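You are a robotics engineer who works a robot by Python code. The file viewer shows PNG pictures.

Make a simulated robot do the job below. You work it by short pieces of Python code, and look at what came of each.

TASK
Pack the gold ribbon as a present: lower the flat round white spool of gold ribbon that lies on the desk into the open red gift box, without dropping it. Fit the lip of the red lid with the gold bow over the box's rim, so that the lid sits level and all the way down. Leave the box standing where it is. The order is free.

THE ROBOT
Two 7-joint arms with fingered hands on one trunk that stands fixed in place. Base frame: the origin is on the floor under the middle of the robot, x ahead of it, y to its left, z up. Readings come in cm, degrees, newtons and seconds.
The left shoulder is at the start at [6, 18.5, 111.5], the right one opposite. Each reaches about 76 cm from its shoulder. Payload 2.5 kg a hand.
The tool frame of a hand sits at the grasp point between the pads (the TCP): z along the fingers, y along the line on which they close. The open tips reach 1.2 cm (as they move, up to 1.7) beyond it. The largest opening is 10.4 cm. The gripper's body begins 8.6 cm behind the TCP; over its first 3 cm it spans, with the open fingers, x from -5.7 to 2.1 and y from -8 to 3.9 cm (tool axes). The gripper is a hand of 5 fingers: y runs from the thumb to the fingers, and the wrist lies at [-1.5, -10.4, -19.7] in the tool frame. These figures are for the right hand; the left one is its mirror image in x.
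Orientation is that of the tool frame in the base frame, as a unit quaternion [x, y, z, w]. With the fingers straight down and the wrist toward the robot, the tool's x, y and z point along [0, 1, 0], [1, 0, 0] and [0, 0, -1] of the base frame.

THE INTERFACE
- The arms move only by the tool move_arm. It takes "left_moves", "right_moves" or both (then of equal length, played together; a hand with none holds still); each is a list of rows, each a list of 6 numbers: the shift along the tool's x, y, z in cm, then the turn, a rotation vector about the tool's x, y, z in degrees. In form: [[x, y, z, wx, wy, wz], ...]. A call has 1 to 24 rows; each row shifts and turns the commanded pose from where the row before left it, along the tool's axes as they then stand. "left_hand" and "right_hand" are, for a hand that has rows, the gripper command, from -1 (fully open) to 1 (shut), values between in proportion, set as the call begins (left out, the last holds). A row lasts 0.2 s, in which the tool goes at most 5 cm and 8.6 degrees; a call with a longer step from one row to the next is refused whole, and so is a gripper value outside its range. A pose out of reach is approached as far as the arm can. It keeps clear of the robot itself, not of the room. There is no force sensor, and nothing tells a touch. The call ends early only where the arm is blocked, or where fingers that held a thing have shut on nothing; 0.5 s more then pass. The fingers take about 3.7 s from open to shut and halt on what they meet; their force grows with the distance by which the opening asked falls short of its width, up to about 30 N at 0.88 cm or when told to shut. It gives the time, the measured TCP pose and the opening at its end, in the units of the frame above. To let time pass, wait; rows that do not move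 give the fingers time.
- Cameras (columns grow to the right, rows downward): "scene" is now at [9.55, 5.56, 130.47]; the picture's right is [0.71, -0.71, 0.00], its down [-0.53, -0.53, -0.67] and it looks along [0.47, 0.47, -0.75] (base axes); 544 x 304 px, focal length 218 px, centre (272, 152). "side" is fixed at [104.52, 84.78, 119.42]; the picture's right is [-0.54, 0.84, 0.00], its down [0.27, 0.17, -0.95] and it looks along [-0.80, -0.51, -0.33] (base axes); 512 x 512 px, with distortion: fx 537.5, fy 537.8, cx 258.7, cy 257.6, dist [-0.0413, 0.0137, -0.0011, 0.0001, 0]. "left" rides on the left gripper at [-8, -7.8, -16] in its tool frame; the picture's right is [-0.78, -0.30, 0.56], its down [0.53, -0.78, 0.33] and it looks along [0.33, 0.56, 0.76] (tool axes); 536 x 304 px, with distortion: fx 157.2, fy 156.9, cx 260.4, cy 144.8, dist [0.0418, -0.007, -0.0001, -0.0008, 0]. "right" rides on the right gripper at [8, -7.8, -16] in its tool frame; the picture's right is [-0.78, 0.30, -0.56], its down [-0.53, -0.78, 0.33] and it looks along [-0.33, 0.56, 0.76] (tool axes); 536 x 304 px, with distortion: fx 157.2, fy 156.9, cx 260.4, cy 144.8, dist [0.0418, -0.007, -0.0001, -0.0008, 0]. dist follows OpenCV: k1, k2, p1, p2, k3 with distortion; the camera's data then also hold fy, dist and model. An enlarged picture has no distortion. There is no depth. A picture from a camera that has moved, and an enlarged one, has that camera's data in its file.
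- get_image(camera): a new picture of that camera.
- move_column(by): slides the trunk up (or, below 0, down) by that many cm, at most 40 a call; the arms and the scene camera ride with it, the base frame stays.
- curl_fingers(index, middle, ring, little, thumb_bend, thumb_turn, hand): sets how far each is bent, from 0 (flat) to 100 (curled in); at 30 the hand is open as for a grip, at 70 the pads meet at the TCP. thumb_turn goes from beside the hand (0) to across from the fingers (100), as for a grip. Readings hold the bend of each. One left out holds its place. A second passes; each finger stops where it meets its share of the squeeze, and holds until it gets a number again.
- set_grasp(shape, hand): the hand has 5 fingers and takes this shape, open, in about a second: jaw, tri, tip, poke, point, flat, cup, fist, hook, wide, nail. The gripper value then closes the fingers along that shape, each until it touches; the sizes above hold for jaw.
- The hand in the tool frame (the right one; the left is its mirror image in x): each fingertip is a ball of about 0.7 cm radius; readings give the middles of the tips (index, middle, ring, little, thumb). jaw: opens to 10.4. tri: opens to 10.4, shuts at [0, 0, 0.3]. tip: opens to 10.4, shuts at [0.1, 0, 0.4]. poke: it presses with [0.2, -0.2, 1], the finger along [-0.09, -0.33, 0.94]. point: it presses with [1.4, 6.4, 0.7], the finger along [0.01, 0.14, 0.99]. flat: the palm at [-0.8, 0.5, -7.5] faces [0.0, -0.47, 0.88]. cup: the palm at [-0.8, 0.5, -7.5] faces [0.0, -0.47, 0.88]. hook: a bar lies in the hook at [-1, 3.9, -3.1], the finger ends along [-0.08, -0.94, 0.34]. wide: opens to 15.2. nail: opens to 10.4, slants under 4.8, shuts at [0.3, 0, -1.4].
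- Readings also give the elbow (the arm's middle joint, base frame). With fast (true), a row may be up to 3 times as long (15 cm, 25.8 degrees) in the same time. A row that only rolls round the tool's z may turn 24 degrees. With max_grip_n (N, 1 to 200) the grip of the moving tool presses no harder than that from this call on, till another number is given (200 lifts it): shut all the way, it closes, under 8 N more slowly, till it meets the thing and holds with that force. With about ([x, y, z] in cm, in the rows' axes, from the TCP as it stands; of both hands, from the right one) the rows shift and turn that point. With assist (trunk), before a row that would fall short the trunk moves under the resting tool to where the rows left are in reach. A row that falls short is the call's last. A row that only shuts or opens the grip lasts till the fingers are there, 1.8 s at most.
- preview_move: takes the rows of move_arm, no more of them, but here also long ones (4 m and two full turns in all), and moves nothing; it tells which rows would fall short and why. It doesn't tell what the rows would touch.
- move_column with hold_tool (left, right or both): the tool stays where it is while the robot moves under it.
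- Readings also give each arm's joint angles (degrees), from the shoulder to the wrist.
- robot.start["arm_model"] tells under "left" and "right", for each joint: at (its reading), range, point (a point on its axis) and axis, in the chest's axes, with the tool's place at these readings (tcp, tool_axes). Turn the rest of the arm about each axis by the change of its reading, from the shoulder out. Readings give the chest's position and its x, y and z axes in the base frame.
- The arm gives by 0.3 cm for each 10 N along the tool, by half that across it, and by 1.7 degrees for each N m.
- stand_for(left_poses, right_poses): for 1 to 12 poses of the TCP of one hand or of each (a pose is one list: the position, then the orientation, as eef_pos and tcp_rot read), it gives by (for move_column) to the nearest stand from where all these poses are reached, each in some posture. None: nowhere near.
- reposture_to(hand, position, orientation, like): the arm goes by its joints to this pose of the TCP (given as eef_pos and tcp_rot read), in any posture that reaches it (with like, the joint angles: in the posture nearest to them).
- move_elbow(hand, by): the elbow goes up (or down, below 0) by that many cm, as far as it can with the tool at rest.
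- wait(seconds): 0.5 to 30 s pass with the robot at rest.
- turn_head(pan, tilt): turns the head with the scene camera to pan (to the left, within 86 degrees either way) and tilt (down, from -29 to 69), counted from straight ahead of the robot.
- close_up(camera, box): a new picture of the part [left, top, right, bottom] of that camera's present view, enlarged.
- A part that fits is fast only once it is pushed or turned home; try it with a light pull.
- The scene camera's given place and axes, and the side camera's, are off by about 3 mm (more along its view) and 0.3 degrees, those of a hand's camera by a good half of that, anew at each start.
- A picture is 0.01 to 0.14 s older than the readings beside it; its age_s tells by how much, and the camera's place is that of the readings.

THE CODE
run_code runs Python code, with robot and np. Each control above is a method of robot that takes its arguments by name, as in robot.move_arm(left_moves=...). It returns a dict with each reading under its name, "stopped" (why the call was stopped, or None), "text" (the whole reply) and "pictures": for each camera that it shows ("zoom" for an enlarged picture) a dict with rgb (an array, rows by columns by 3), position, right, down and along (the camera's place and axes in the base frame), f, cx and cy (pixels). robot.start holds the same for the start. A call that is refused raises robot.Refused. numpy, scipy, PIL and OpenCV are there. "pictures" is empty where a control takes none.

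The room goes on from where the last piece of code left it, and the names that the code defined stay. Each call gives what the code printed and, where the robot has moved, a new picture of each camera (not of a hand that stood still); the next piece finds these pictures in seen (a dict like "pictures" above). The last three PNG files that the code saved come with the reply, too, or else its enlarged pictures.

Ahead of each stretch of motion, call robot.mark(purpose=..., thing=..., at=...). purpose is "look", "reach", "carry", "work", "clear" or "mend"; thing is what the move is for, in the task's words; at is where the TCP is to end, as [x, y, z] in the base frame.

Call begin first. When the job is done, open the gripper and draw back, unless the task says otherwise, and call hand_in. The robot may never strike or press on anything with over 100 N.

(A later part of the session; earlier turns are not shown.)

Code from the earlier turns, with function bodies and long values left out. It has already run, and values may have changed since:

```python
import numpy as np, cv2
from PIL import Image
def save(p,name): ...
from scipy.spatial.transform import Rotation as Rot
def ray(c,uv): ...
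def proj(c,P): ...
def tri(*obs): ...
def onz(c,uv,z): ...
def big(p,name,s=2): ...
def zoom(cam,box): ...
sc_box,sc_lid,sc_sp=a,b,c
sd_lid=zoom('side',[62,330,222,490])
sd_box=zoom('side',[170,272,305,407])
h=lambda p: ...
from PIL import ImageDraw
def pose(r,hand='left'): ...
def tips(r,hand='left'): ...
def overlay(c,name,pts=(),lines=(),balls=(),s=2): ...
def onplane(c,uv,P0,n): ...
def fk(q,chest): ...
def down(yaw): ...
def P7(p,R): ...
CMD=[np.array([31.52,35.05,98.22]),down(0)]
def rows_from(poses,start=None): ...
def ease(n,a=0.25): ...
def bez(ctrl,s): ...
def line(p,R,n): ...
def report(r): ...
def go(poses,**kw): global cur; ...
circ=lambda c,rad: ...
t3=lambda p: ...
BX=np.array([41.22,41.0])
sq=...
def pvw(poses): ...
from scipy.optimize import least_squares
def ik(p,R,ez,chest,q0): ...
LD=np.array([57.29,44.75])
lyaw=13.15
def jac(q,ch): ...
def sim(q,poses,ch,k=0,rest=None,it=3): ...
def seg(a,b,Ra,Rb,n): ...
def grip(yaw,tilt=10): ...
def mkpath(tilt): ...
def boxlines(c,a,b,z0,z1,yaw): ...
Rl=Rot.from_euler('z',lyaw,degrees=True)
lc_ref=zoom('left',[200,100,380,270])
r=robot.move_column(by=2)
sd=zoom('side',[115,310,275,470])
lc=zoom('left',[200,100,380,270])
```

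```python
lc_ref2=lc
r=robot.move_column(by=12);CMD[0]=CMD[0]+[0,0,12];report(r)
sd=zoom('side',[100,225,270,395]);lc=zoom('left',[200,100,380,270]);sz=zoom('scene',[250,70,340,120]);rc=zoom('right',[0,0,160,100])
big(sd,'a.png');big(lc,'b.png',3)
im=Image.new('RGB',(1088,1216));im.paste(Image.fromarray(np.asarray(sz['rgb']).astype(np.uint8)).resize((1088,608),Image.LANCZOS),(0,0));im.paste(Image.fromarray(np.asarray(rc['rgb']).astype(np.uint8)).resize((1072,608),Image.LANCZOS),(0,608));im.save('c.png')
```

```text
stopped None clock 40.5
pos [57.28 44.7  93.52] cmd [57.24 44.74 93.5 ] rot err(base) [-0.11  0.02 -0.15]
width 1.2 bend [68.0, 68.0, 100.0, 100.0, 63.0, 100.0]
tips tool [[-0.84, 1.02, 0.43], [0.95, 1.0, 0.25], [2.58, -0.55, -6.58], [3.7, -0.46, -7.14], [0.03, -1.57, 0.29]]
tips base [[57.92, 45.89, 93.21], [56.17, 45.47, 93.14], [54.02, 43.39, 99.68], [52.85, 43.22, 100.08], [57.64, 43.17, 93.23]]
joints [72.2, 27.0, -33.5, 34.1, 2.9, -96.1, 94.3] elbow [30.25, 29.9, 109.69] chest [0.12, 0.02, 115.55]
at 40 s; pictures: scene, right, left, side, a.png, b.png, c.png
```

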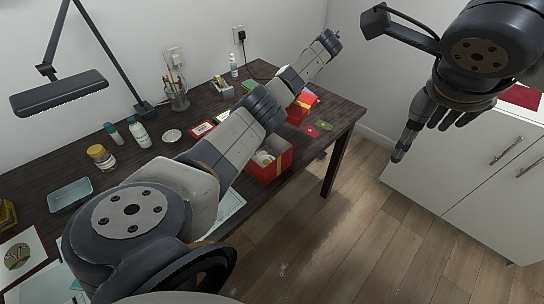

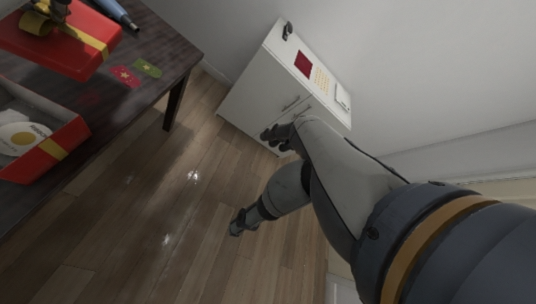

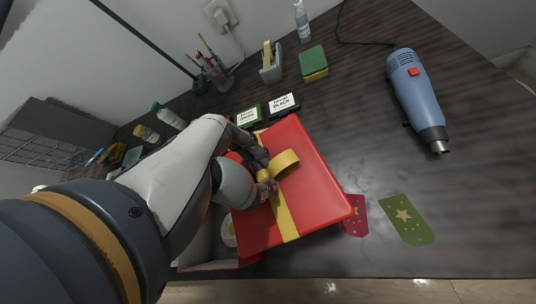

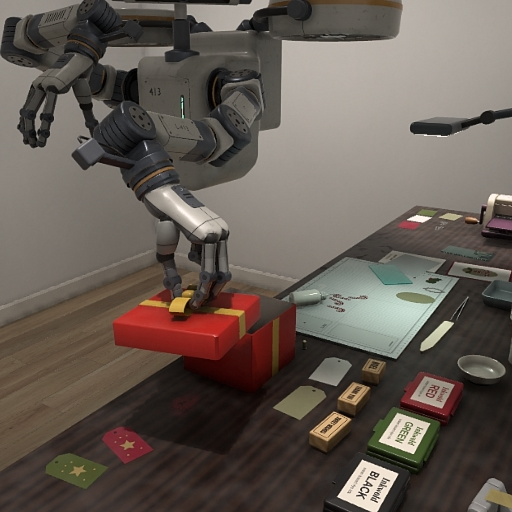

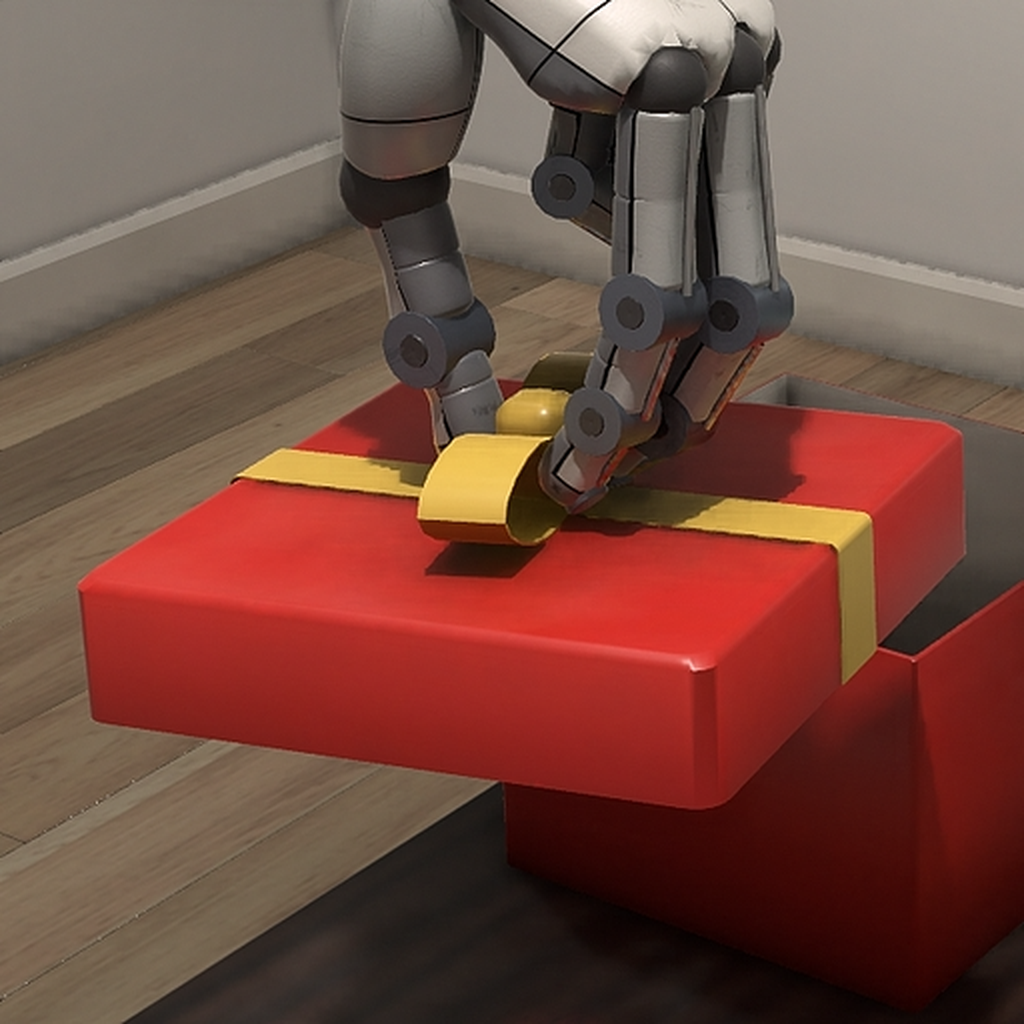

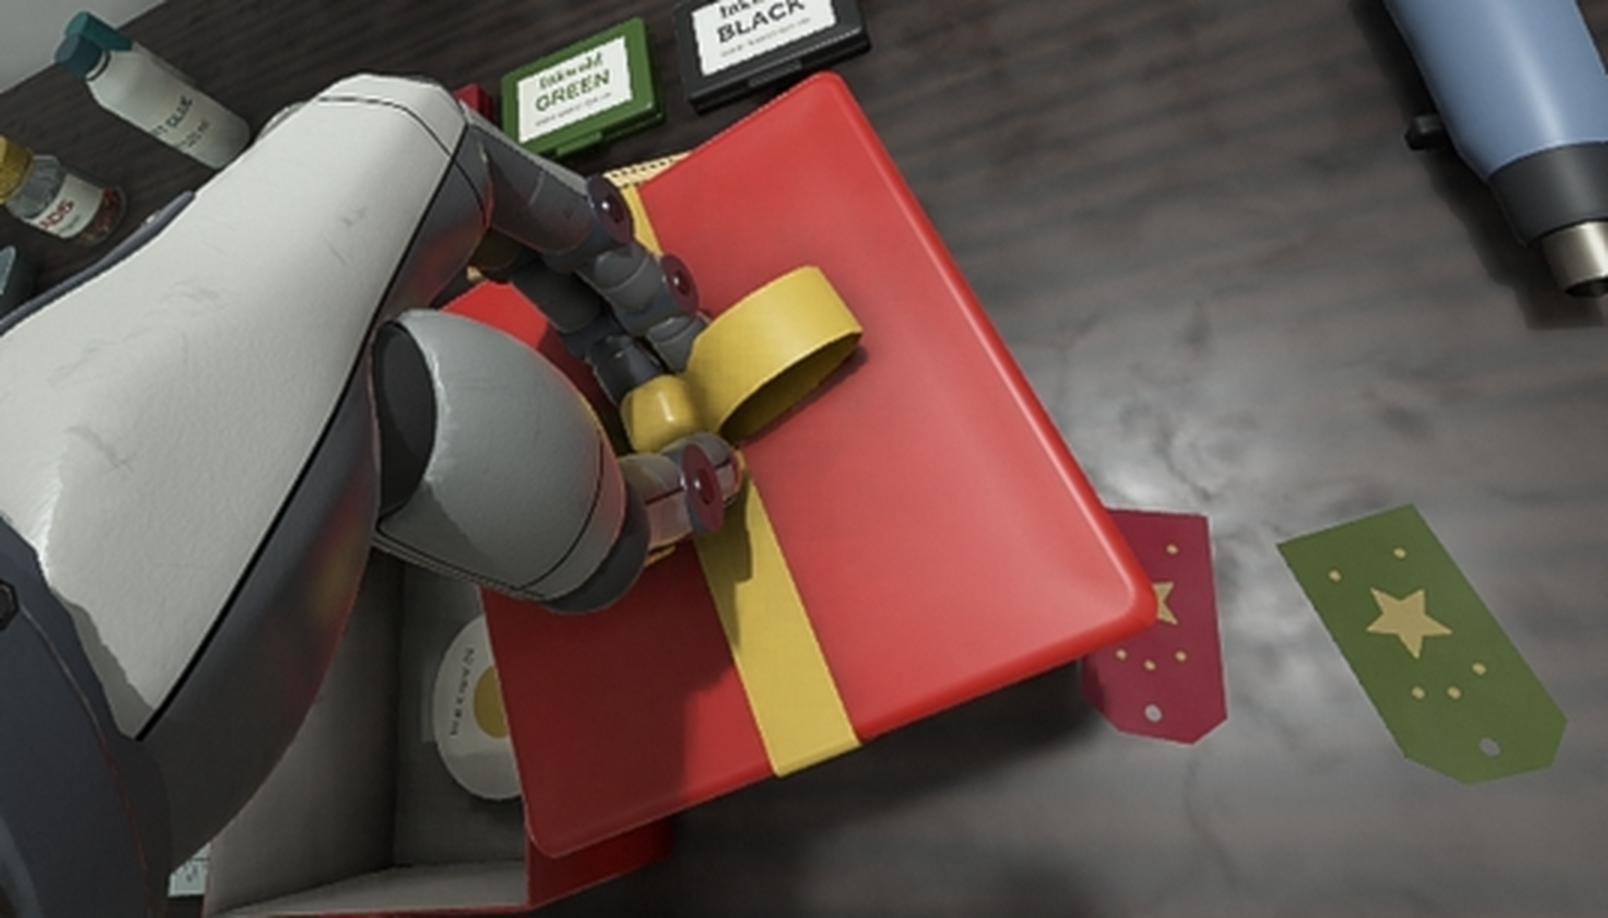

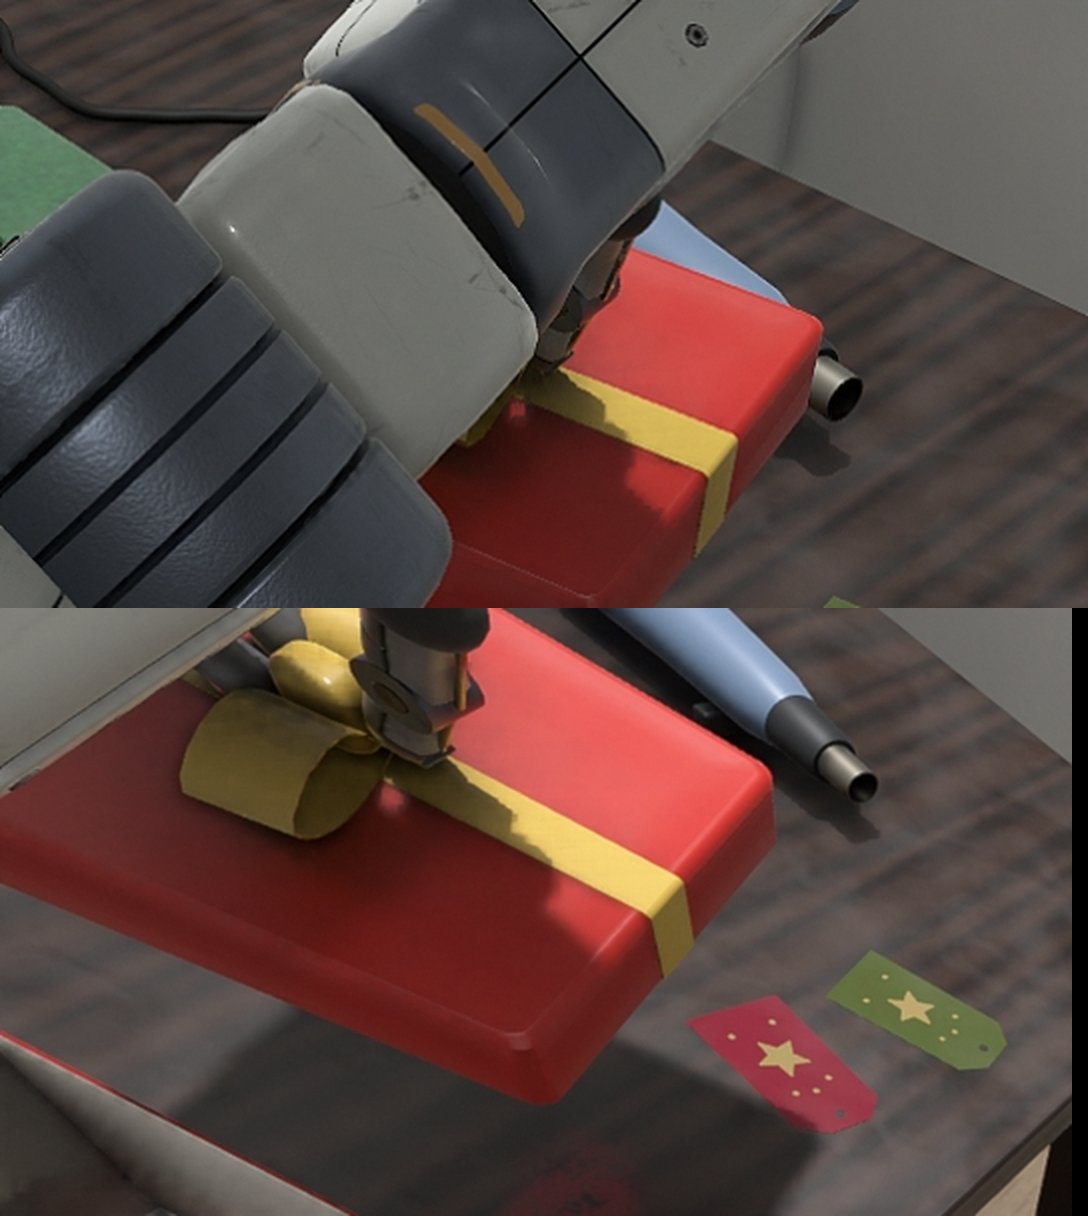

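```python
from scipy.spatial import ConvexHull
from scipy.ndimage import map_coordinates, gaussian_filter
def lidpts(a,b,hg,rc_=0.42,rt=0.3):
    out=[]
    for sx in (1,-1):
        for sy in (1,-1):
            for t in np.linspace(0,np.pi/2,4):
                out.append([sx*(a-rc_+rc_*np.cos(t)),sy*(b-rc_+rc_*np.sin(t)),-hg])
                for e in np.linspace(0,np.pi/2,4):
                    rr=rc_-rt+rt*np.cos(e);out.append([sx*(a-rc_+rr*np.cos(t)),sy*(b-rc_+rr*np.sin(t)),-rt+rt*np.sin(e)])
    return np.array(out)
def hull(c,P):
    q=proj(c,P);Hh=ConvexHull(q);return q[Hh.vertices],Hh.equations
def edges(c,P,w):
    I=np.asarray(c['rgb']).astype(float);red=gaussian_filter(I[...,0]-I[...,1],0.6);rel=red/(gaussian_filter(I[...,0],0.6)+5)
    V,_=hull(c,P);cen=V.mean(0);out=[];ts=np.arange(-w,w+0.01,0.25)
    for i in range(len(V)):
        A,B=V[i],V[(i+1)%len(V)];L=np.linalg.norm(B-A)
        if L<12: continue
        n=np.array([B[1]-A[1],A[0]-B[0]])/L
        if n@(A-cen)<0:n=-n
        for t in np.arange(4,L-3,4):
            p=A+(B-A)*t/L;X=p+ts[:,None]*n
            if X.min()<1 or X[:,0].max()>I.shape[1]-2 or X[:,1].max()>I.shape[0]-2: continue
            v=map_coordinates(red,[X[:,1]-.5,X[:,0]-.5],order=1);e=map_coordinates(rel,[X[:,1]-.5,X[:,0]-.5],order=1)
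            if e[0]>0.5 and e[-1]<0.3:
                g=-np.gradient(v);k=g.argmax();lo=max(0,k-8);hi=min(len(g),k+9);gg=np.clip(g[lo:hi],0,None)
                out.append(p+n*(gg@ts[lo:hi])/gg.sum())
    return np.array(out).reshape(-1,2)
def place(x,dims): return Rot.from_rotvec(np.radians([x[3],x[4],0])).apply(Rot.from_euler('z',x[5],degrees=True).apply(lidpts(*dims)))+x[:3]
def fit(cams,x,dims,free_dims=False,ws=(16,8,5,5)):
    x=np.array(x,float);dims=list(dims)
    for w in ws:
        E=[edges(c,place(x,dims),w) for c in cams]
        def res(y):
            P=place(y[:6],list(y[6:])+dims[3:] if free_dims else dims);o=[]
            for c,e in zip(cams,E):
                if len(e)==0: continue
                _,eq=hull(c,P);o.append((e@eq[:,:2].T+eq[:,2]).max(1)*((y[:3]-c['position'])@c['along'])/c['f'])
            return np.concatenate(o)
        s_=least_squares(res,np.r_[x,dims[:3]] if free_dims else x,loss='soft_l1',f_scale=0.03,diff_step=None)
        x=s_.x[:6]
        if free_dims:dims[:3]=s_.x[6:]
    print('fit',x,np.round(dims,3),[len(e) for e in E],'med res',np.median(np.abs(s_.fun)).round(3));return x,dims
def showfit(c,name,Ps,s=2):
    im=Image.fromarray(np.asarray(c['rgb']).astype(np.uint8));im=im.resize((im.width*s,im.height*s),Image.LANCZOS);d=ImageDraw.Draw(im)
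    for P in Ps:
        V,_=hull(c,P);d.line([tuple(v*s) for v in list(V)+[V[0]]],fill=(0,255,0))
    im.save(name)
x0,dims=fit([sd_lid,sc_lid],[59.89,37.63,77.9,0,0,6.8],[6.9,6.9,2.9],True)
fit([sd_lid],x0,dims);fit([sc_lid],x0,dims)
xb,bd=fit([sd_box],[41.22,41,84.5,0,0,0.2],[6.5,6.5,9.6,0.1,0.05],ws=(5,5))
x1,_=fit([sd,lc],[57.3,44.6,91.9,2,-3,13],dims)
for cs in ([sd],[lc],[sd,sz],[sd,rc]): fit(cs,x1,dims)
x1,_=fit([sd,lc,sz,rc],x1,dims)
showfit(sd,'a.png',[place(x1,dims)]);showfit(lc,'b.png',[place(x1,dims)])
```

```text
fit [59.88 37.63 77.96 -0.02 -0.46  6.99] [6.91 6.92 3.05] [171, 146] med res 0.021
fit [59.72 37.48 77.8  -0.14 -0.13  6.57] [6.91 6.92 3.05] [169] med res 0.007
fit [59.65 37.44 78.24 -0.14 -0.12  7.31] [6.91 6.92 3.05] [141] med res 0.004
fit [41.26 41.06 84.53 -0.09 -0.13 -0.12] [6.5  6.5  9.6  0.1  0.05] [174] med res 0.004
fit [57.27 44.55 91.72  3.23 -2.45 12.38] [6.91 6.92 3.05] [155, 82] med res 0.017
fit [57.15 44.45 91.63  3.08 -2.49 12.57] [6.91 6.92 3.05] [157] med res 0.004
fit [57.3  44.55 91.94  3.09 -2.71 12.51] [6.91 6.92 3.05] [83] med res 0.003
fit [57.36 44.61 91.76  3.3  -2.78 12.97] [6.91 6.92 3.05] [156, 48] med res 0.014
fit [57.25 44.59 91.71  3.09 -2.6  12.46] [6.91 6.92 3.05] [153, 146] med res 0.016
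fit [57.26 44.57 91.73  3.26 -2.66 12.43] [6.91 6.92 3.05] [154, 83, 47, 146] med res 0.035
at 40 s; pictures: a.png, b.png
```

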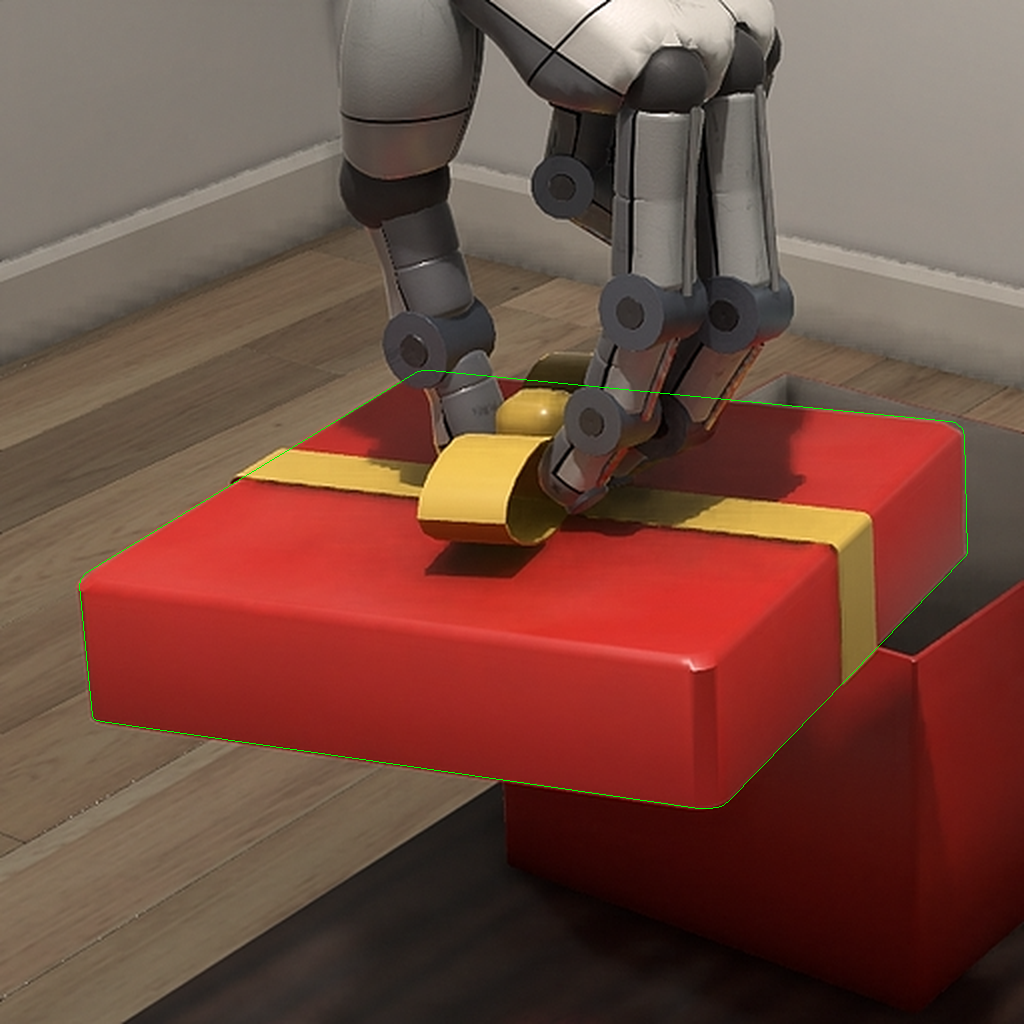

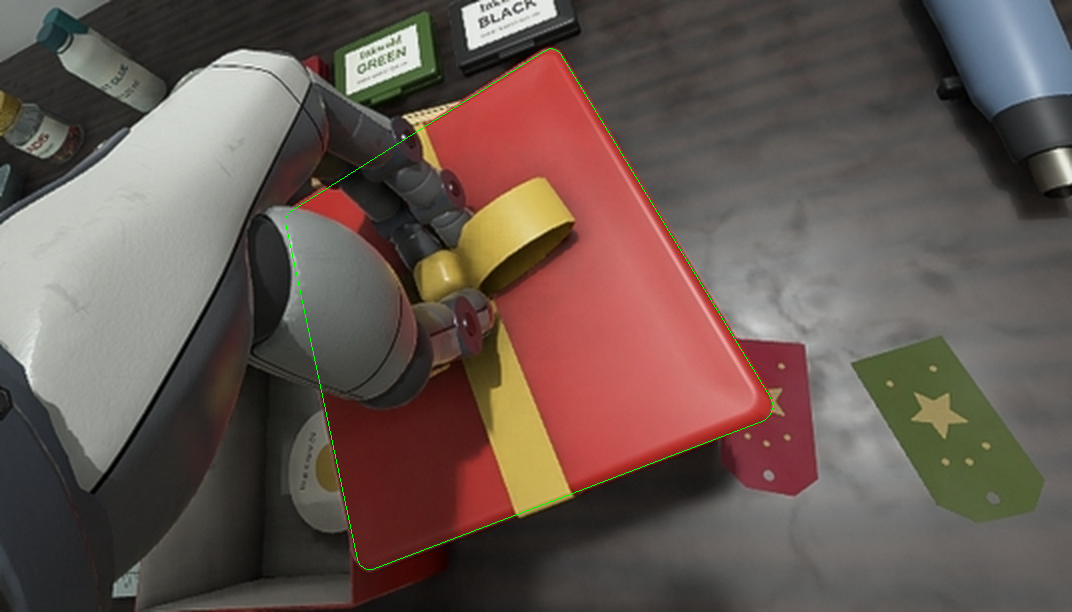

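```python
def Rof(x): return Rot.from_rotvec(np.radians([x[3],x[4],0]))*Rot.from_euler('z',x[5],degrees=True)
def tcp_for(xnow,xwant):
    D=Rof(xwant)*Rof(xnow).inv()
    return np.array(xwant[:3])+D.apply(CMD[0]-np.array(xnow[:3])),D*CMD[1]
xn=[57.28,44.57,91.73,3.08,-2.49,12.57];xw=[41.22,41.0,88.5,-0.09,-0.13,-0.12]
pT,RT=tcp_for(xn,xw);print(pT)
s=ease(18,0.3)
P=bez([CMD[0],[50,43,93],[pT[0]+1,pT[1]+.2,91.8],pT],s);rv=(RT*CMD[1].inv()).as_rotvec()
pth=[(p,Rot.from_rotvec(rv*t)*CMD[1]) for p,t in zip(P,s)]
ch=np.array(r['chest position'])
ext=seg(pT,pT-[0,0,4],RT,RT,3)
o=sim(r['left_joint angles'],pth+ext,ch)
for i in range(0,21,2): print(o[i].round(0),fk(o[i],ch)[2][3])
print(pvw(pth+ext))
sc=seen['scene']
print('lamp ends',[onz(sc,p,111.5) for p in [(12,108),(20,117),(108,87),(100,70)]])
```

```text
[41.31 41.25 90.25]
[ 71.  28. -33.  37.   3. -97.  94.] [ 29.76  30.11 109.25]
[  67.   30.  -32.   45.    4. -101.   94.] [ 28.79  31.23 107.95]
[  61.   34.  -31.   57.    7. -106.   94.] [ 26.99  32.95 106.1 ]
[  54.   39.  -28.   70.    9. -111.   94.] [ 24.7   34.75 104.4 ]
[  48.   43.  -25.   81.   13. -115.   95.] [ 22.45  36.25 103.21]
[  46.   52.  -33.   90.   25. -115.  103.] [ 19.78  39.22 104.69]
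[  41.   58.  -32.   98.   31. -114.  106.] [ 17.41  40.78 105.05]
[  36.   61.  -30.  104.   33. -114.  108.] [ 15.67  41.65 105.22]
[  33.   62.  -29.  106.   34. -113.  110.] [ 14.86  42.02 105.33]
[  31.   62.  -30.  105.   34. -111.  110.] [ 14.55  41.96 104.95]
[  28.   61.  -31.  104.   32. -107.  112.] [ 14.21  41.71 104.16]
every row is in reach
lamp ends [array([ -0.45,  58.94, 111.5 ]), array([  0.14,  54.93, 111.5 ]), array([ 13.58,  54.27, 111.5 ]), array([ 14.71,  62.48, 111.5 ])]
at 40 s; pictures: scene, side
```

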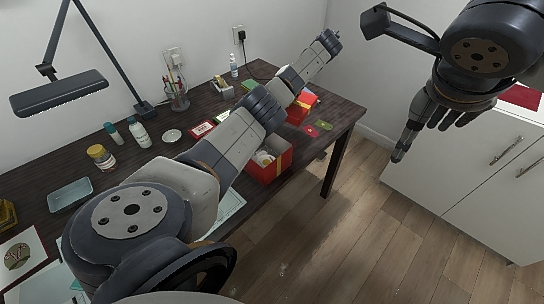

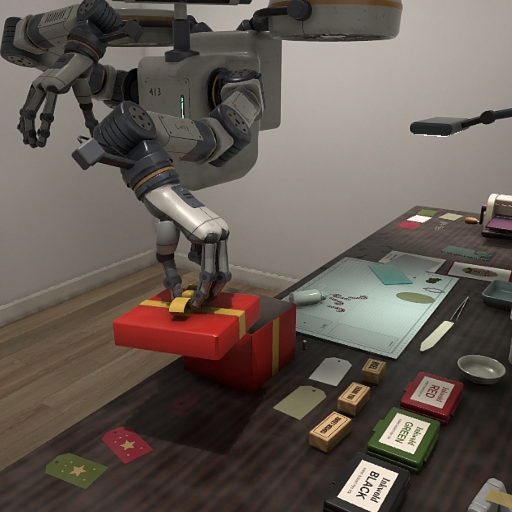

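```python
pth=line(pT,RT,16)
o=sim(r['left_joint angles'],pth,ch);print(o[:,5].round(0),np.abs(np.diff(o,axis=0)).max(0))
t=pvw(pth);print(t)
if 'every row' in t:
    r=go(pth)
    sd=zoom('side',[155,235,320,400]);lc=zoom('left',[200,100,380,270]);sz=zoom('scene',[200,112,345,194]);rc=zoom('right',[0,70,170,190])
    big(sd,'a.png');big(sz,'b.png',3);big(rc,'c.png')
    fit([lc],xw,dims)
```

```text
[ -98. -100. -102. -105. -108. -110. -112. -113. -115. -114. -115. -114.
 -114. -114. -114. -114.] [3.93 5.94 5.43 7.37 8.35 2.92 5.48]
every row is in reach
stopped None clock 44.0
pos [41.2  41.16 90.19] cmd [41.31 41.25 90.25] rot err(base) [-0.02 -0.14  0.06]
width 1.2 bend [68.0, 68.0, 100.0, 100.0, 63.0, 100.0]
tips tool [[-0.84, 1.02, 0.43], [0.95, 1.0, 0.25], [2.58, -0.55, -6.58], [3.7, -0.46, -7.14], [0.03, -1.57, 0.29]]
tips base [[42.07, 42.17, 89.79], [40.27, 42.13, 89.81], [38.04, 40.86, 96.53], [36.88, 40.96, 96.98], [41.21, 39.58, 89.97]]
joints [28.5, 57.8, -21.3, 105.8, 28.7, -115.0, 104.7] elbow [14.91, 40.56, 103.26] chest [0.11, 0.01, 115.54]
fit [41.22 40.89 88.87  0.35 -0.14  0.08] [6.91 6.92 3.05] [134] med res 0.004
at 44 s; pictures: scene, left, side, a.png, b.png, c.png
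```

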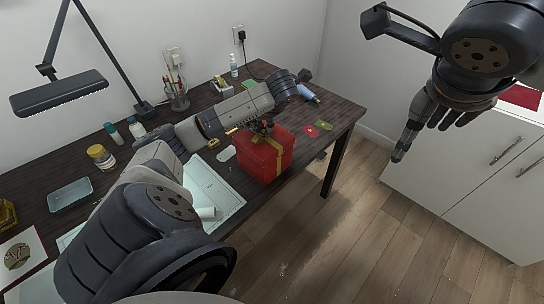

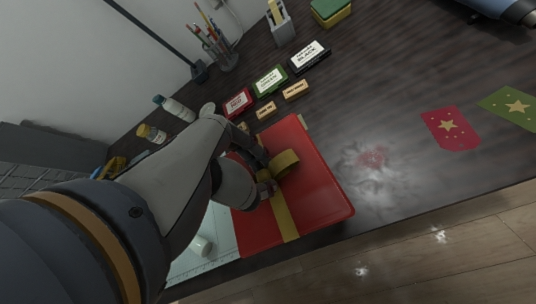

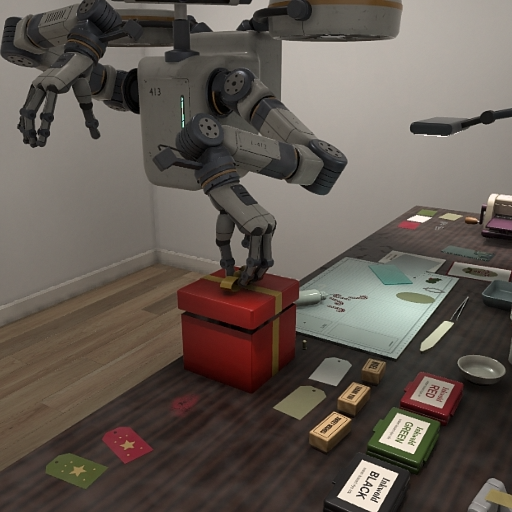

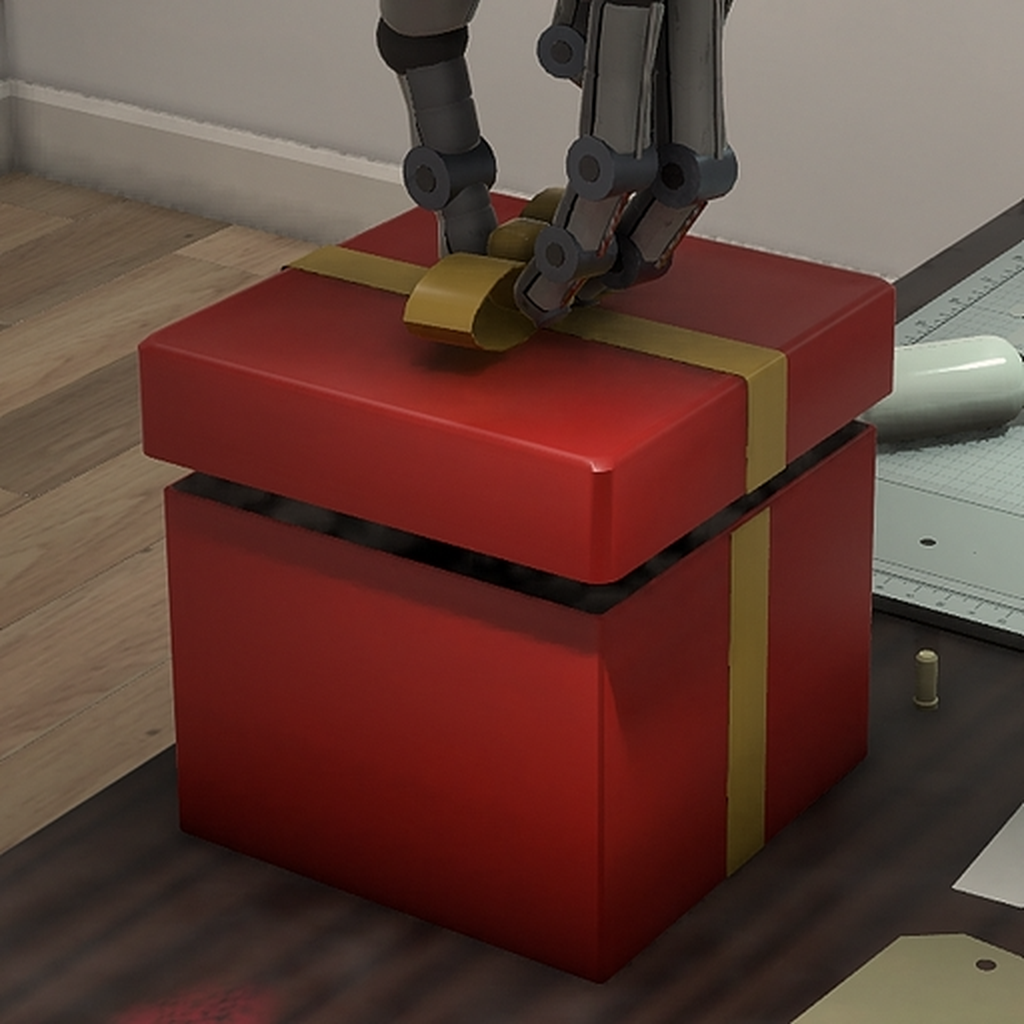

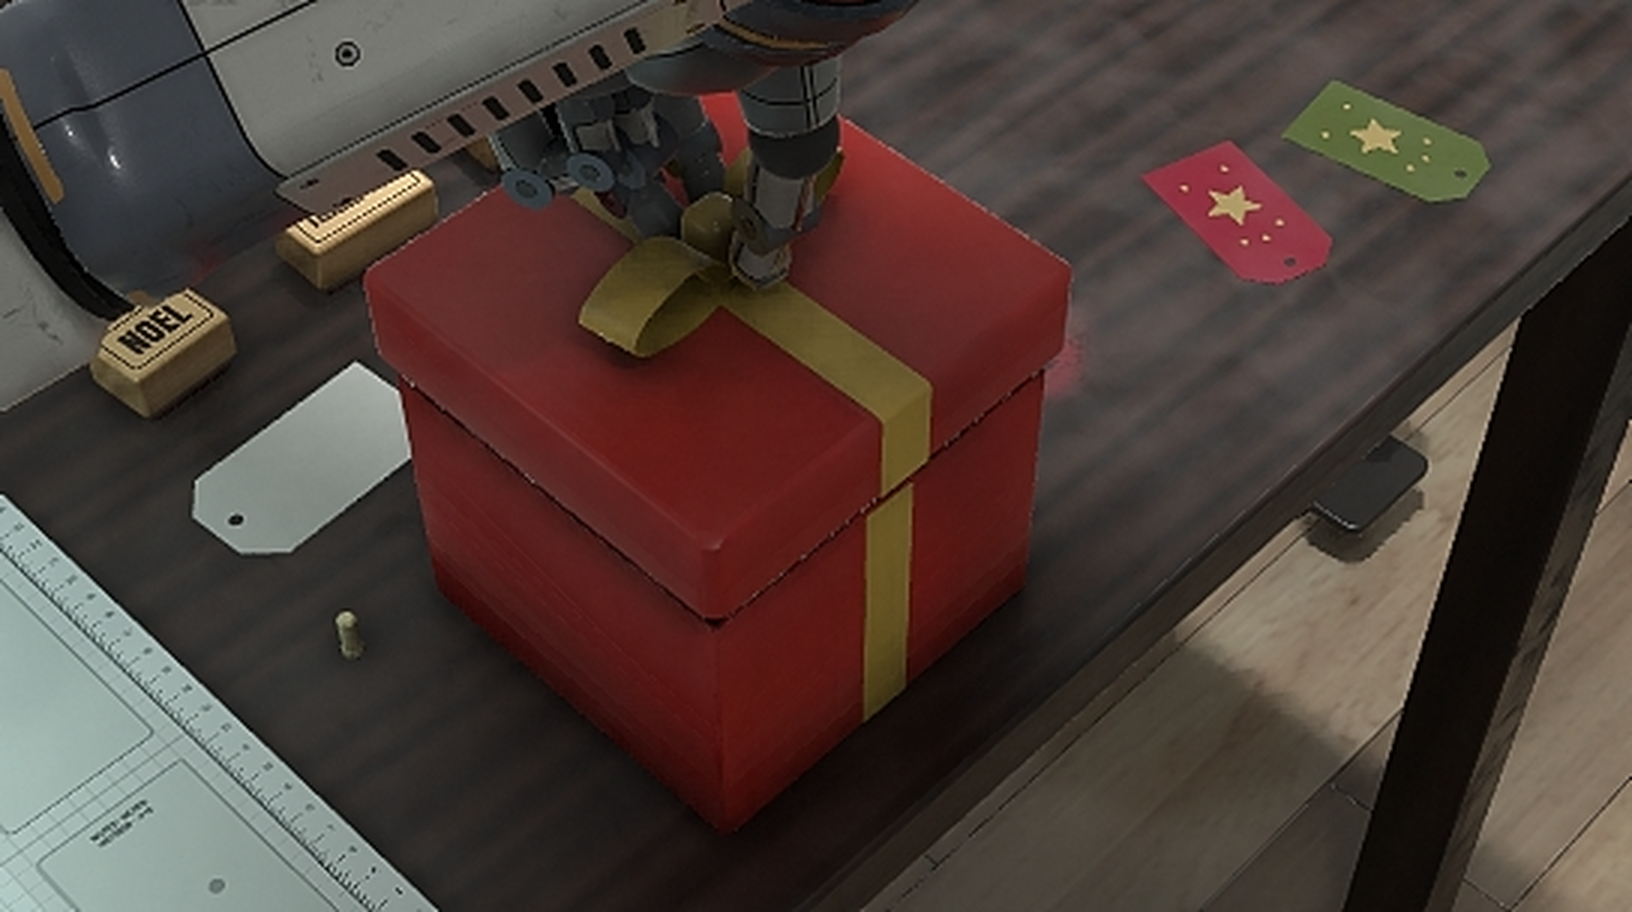

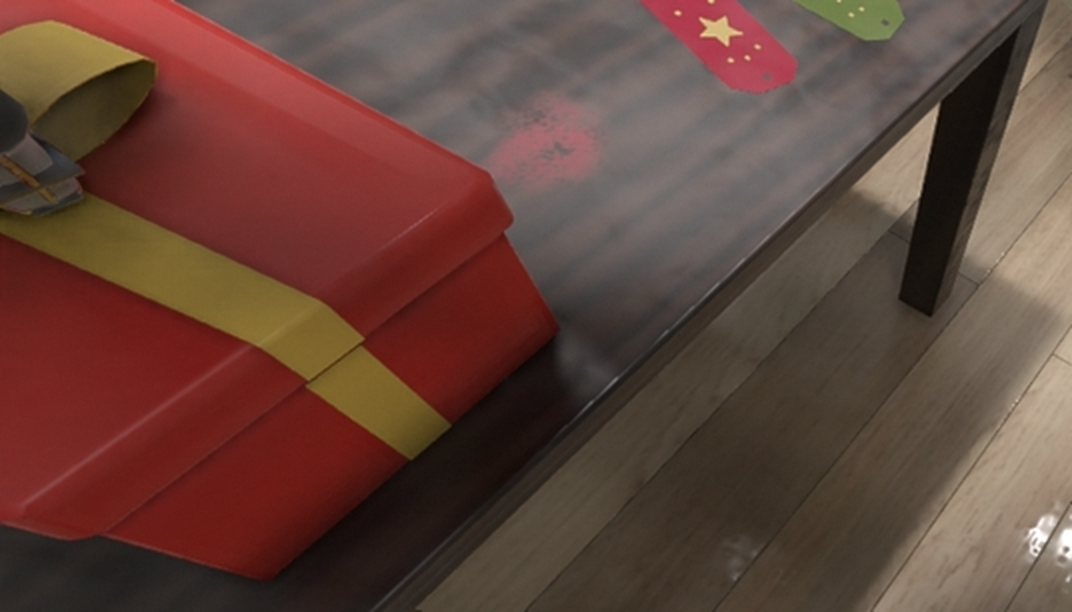

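```python
for cs,nm in (([sd,sz],'side+scene'),([sd,rc],'side+right'),([sd],'side'),([sz],'scene'),([sd,sz,rc],'all')):
    print(nm)
    xl,_=fit(cs,xw,dims,ws=(6,4,4));xb,_=fit(cs,[41.22,41,84.5,0,0,0],bd,ws=(6,4,4));print('   diff',xl-xb)
showfit(sd,'a.png',[place(xl,dims),place(xb,bd)]);showfit(sz,'b.png',[place(xl,dims),place(xb,bd)],s=3)
ex=np.array([1.,0,0]);ey=np.array([0,1.,0])
print('lid ribbon side',[onplane(sd,h(q),np.array([0,xl[1]+6.95,0]),ey) for q in [(747,493),(786,467)]])
print('box ribbon side',[onplane(sd,h(q),np.array([0,xb[1]+6.53,0]),ey) for q in [(731,533),(770,508)]])
print('lid ribbon scene',[onplane(sz,t3(q),np.array([0,xl[1]-6.95,0]),ey) for q in [(881,497),(928,459)]])
print('box ribbon scene',[onplane(sz,t3(q),np.array([0,xb[1]-6.53,0]),ey) for q in [(866,518),(912,483)]])
```

```text
side+scene
fit [41.3  41.04 88.59  0.17 -0.71  0.29] [6.91 6.92 3.05] [169, 45] med res 0.017
fit [41.21 41.02 84.49 -0.14 -0.05 -0.25] [6.5  6.5  9.6  0.1  0.05] [147, 69] med res 0.015
   diff [ 0.08  0.03  4.1   0.32 -0.66  0.54]
side+right
fit [41.2  41.   88.55  0.26 -0.51 -0.23] [6.91 6.92 3.05] [168, 56] med res 0.007
fit [41.12 40.93 84.43  0.41 -0.25 -0.86] [6.5  6.5  9.6  0.1  0.05] [146, 55] med res 0.02
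   diff [ 0.08  0.07  4.12 -0.15 -0.26  0.63]
side
fit [41.11 40.94 88.5   0.18 -0.46 -0.13] [6.91 6.92 3.05] [169] med res 0.003
fit [41.26 41.06 84.53 -0.06 -0.18 -0.1 ] [6.5  6.5  9.6  0.1  0.05] [145] med res 0.005
   diff [-0.15 -0.12  3.97  0.25 -0.28 -0.02]
scene
fit [41.22 40.88 88.67  0.18 -0.92  0.42] [6.91 6.92 3.05] [48] med res 0.005
fit [41.12 40.75 84.78 -0.44  0.21  0.4 ] [6.5  6.5  9.6  0.1  0.05] [72] med res 0.007
   diff [ 0.1   0.13  3.89  0.62 -1.13  0.02]
all
fit [41.21 41.   88.55  0.18 -0.61  0.02] [6.91 6.92 3.05] [167, 44, 45] med res 0.011
fit [41.14 40.94 84.46  0.36 -0.38 -0.98] [6.5  6.5  9.6  0.1  0.05] [146, 70, 54] med res 0.027
   diff [ 0.07  0.06  4.09 -0.18 -0.23  0.99]
lid ribbon side [array([42.01, 47.95, 85.54]), array([40.15, 47.95, 85.5 ])]
box ribbon side [array([41.93, 47.47, 84.33]), array([40.07, 47.47, 84.25])]
lid ribbon scene [array([40.64, 34.05, 85.29]), array([42.46, 34.05, 85.36])]
box ribbon scene [array([40.46, 34.41, 84.26]), array([42.27, 34.41, 84.23])]
at 44 s; pictures: a.png, b.png
```

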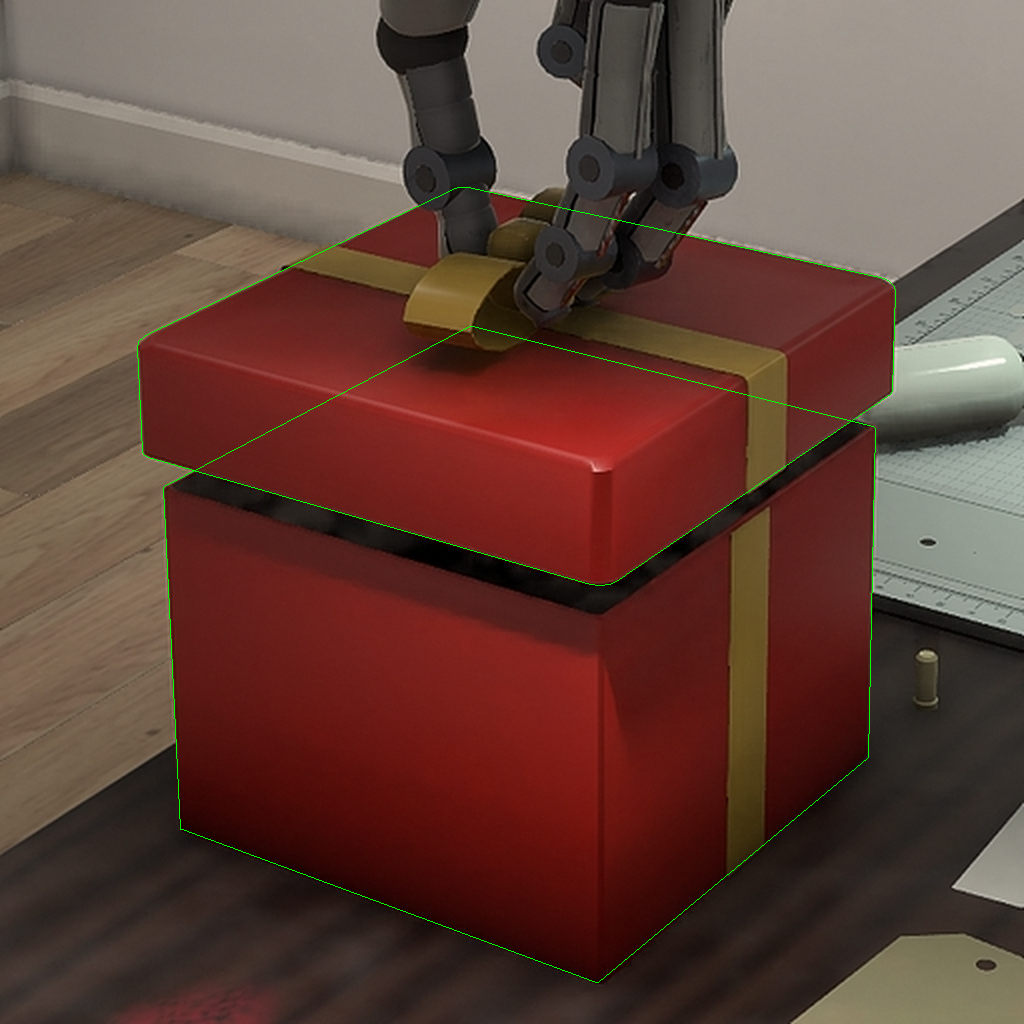

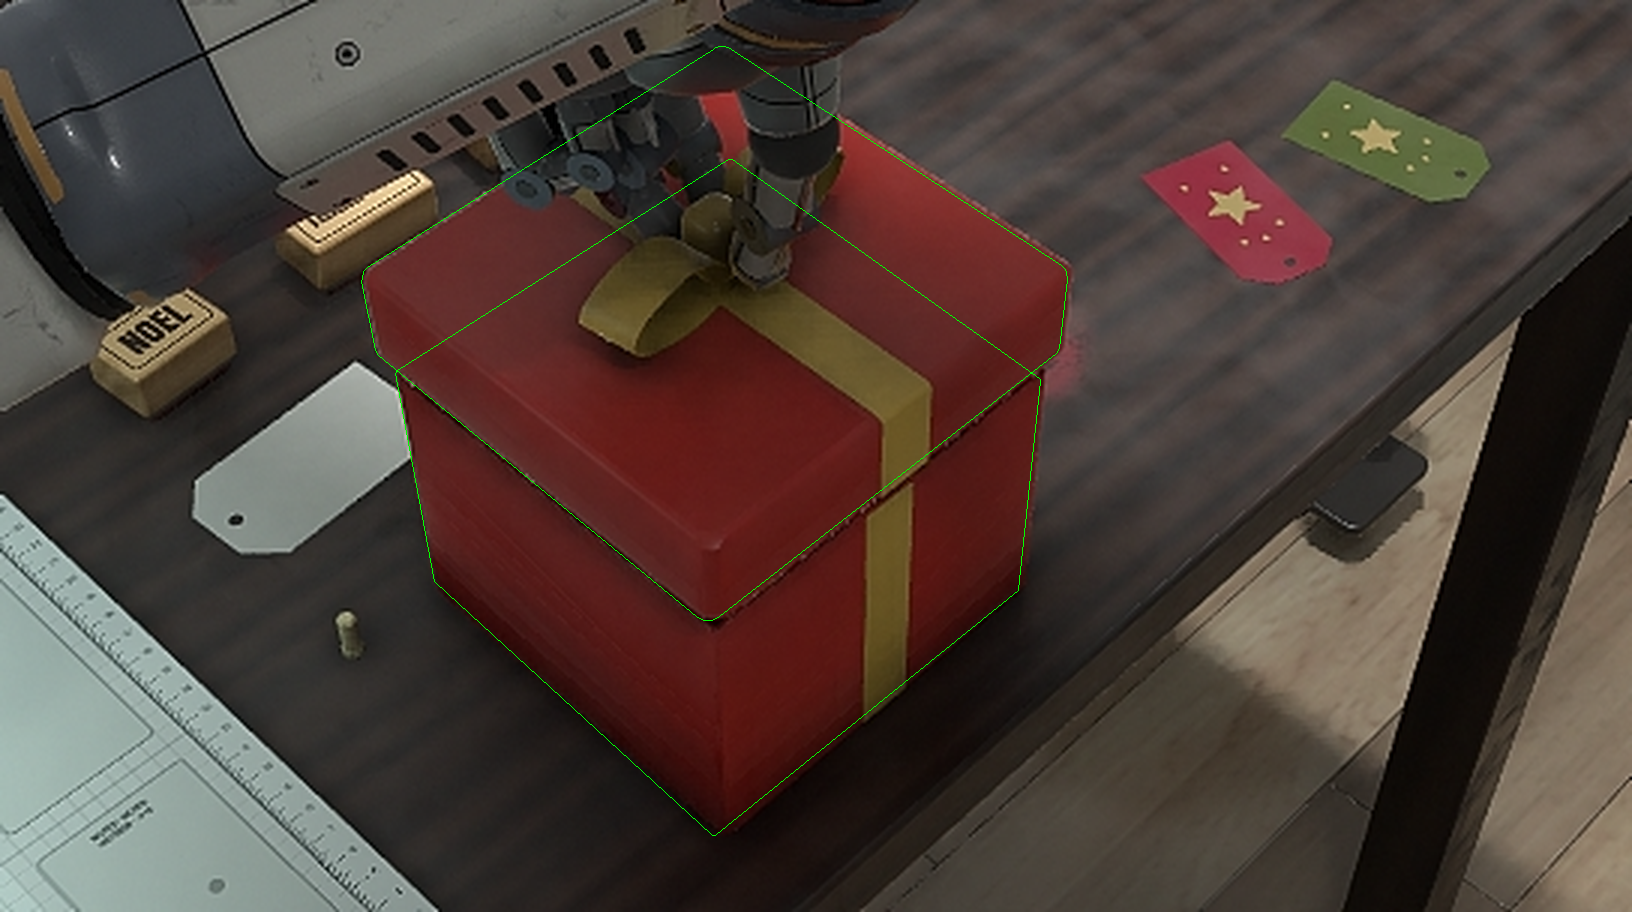

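```python
lc_ref3=lc
R1=Rot.from_rotvec(np.radians([-0.25,0.3,0]))*CMD[1];p1=CMD[0]+[-0.08,-0.04,0]
r=go([(p1-[0,0,dz],R1) for dz in (0.25,0.55,0.85,1.15,1.45,1.75)])
def check(zl,show=True):
    global sd,lc,sz,xl,xb
    sd=zoom('side',[155,235,320,400]);lc=zoom('left',[200,100,380,270]);sz=zoom('scene',[200,112,345,194])
    xl,_=fit([sd,sz],[41.22,41,zl,0,0,0],dims,ws=(10,6,4));xb,_=fit([sd,sz],[41.22,41,84.5,0,0,0],bd,ws=(6,4,4));print('diff',xl-xb)
    fit([sd],xl,dims,ws=(4,4));fit([sd],xb,bd,ws=(4,4))
    big(sd,'a.png');big(sz,'b.png')
check(86.85)
```

```text
stopped None clock 45.5
pos [41.15 41.16 88.48] cmd [41.23 41.21 88.5 ] rot err(base) [ 0.11 -0.33  0.05]
width 1.11 bend [67.0, 68.0, 100.0, 100.0, 63.0, 100.0]
tips tool [[-0.94, 1.03, 0.38], [0.95, 1.0, 0.25], [2.58, -0.55, -6.58], [3.7, -0.46, -7.14], [0.03, -1.57, 0.29]]
tips base [[42.11, 42.18, 88.14], [40.22, 42.13, 88.1], [38.01, 40.87, 94.83], [36.84, 40.97, 95.28], [41.16, 39.58, 88.26]]
joints [26.3, 57.2, -21.7, 105.0, 27.6, -112.7, 105.7] elbow [14.47, 41.1, 102.77] chest [0.12, 0.01, 115.54]
fit [41.19 40.93 86.9  -0.19 -0.09  0.62] [6.91 6.92 3.05] [88, 46] med res 0.017
fit [41.2  41.01 84.48 -0.13 -0.17 -0.19] [6.5  6.5  9.6  0.1  0.05] [135, 69] med res 0.013
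diff [-0.01 -0.08  2.42 -0.05  0.09  0.81]
fit [41.05 40.82 86.81 -0.21  0.4  -0.19] [6.91 6.92 3.05] [84] med res 0.005
fit [41.25 41.05 84.53 -0.05 -0.15 -0.16] [6.5  6.5  9.6  0.1  0.05] [134] med res 0.004
at 46 s; pictures: scene, left, side, a.png, b.png
```

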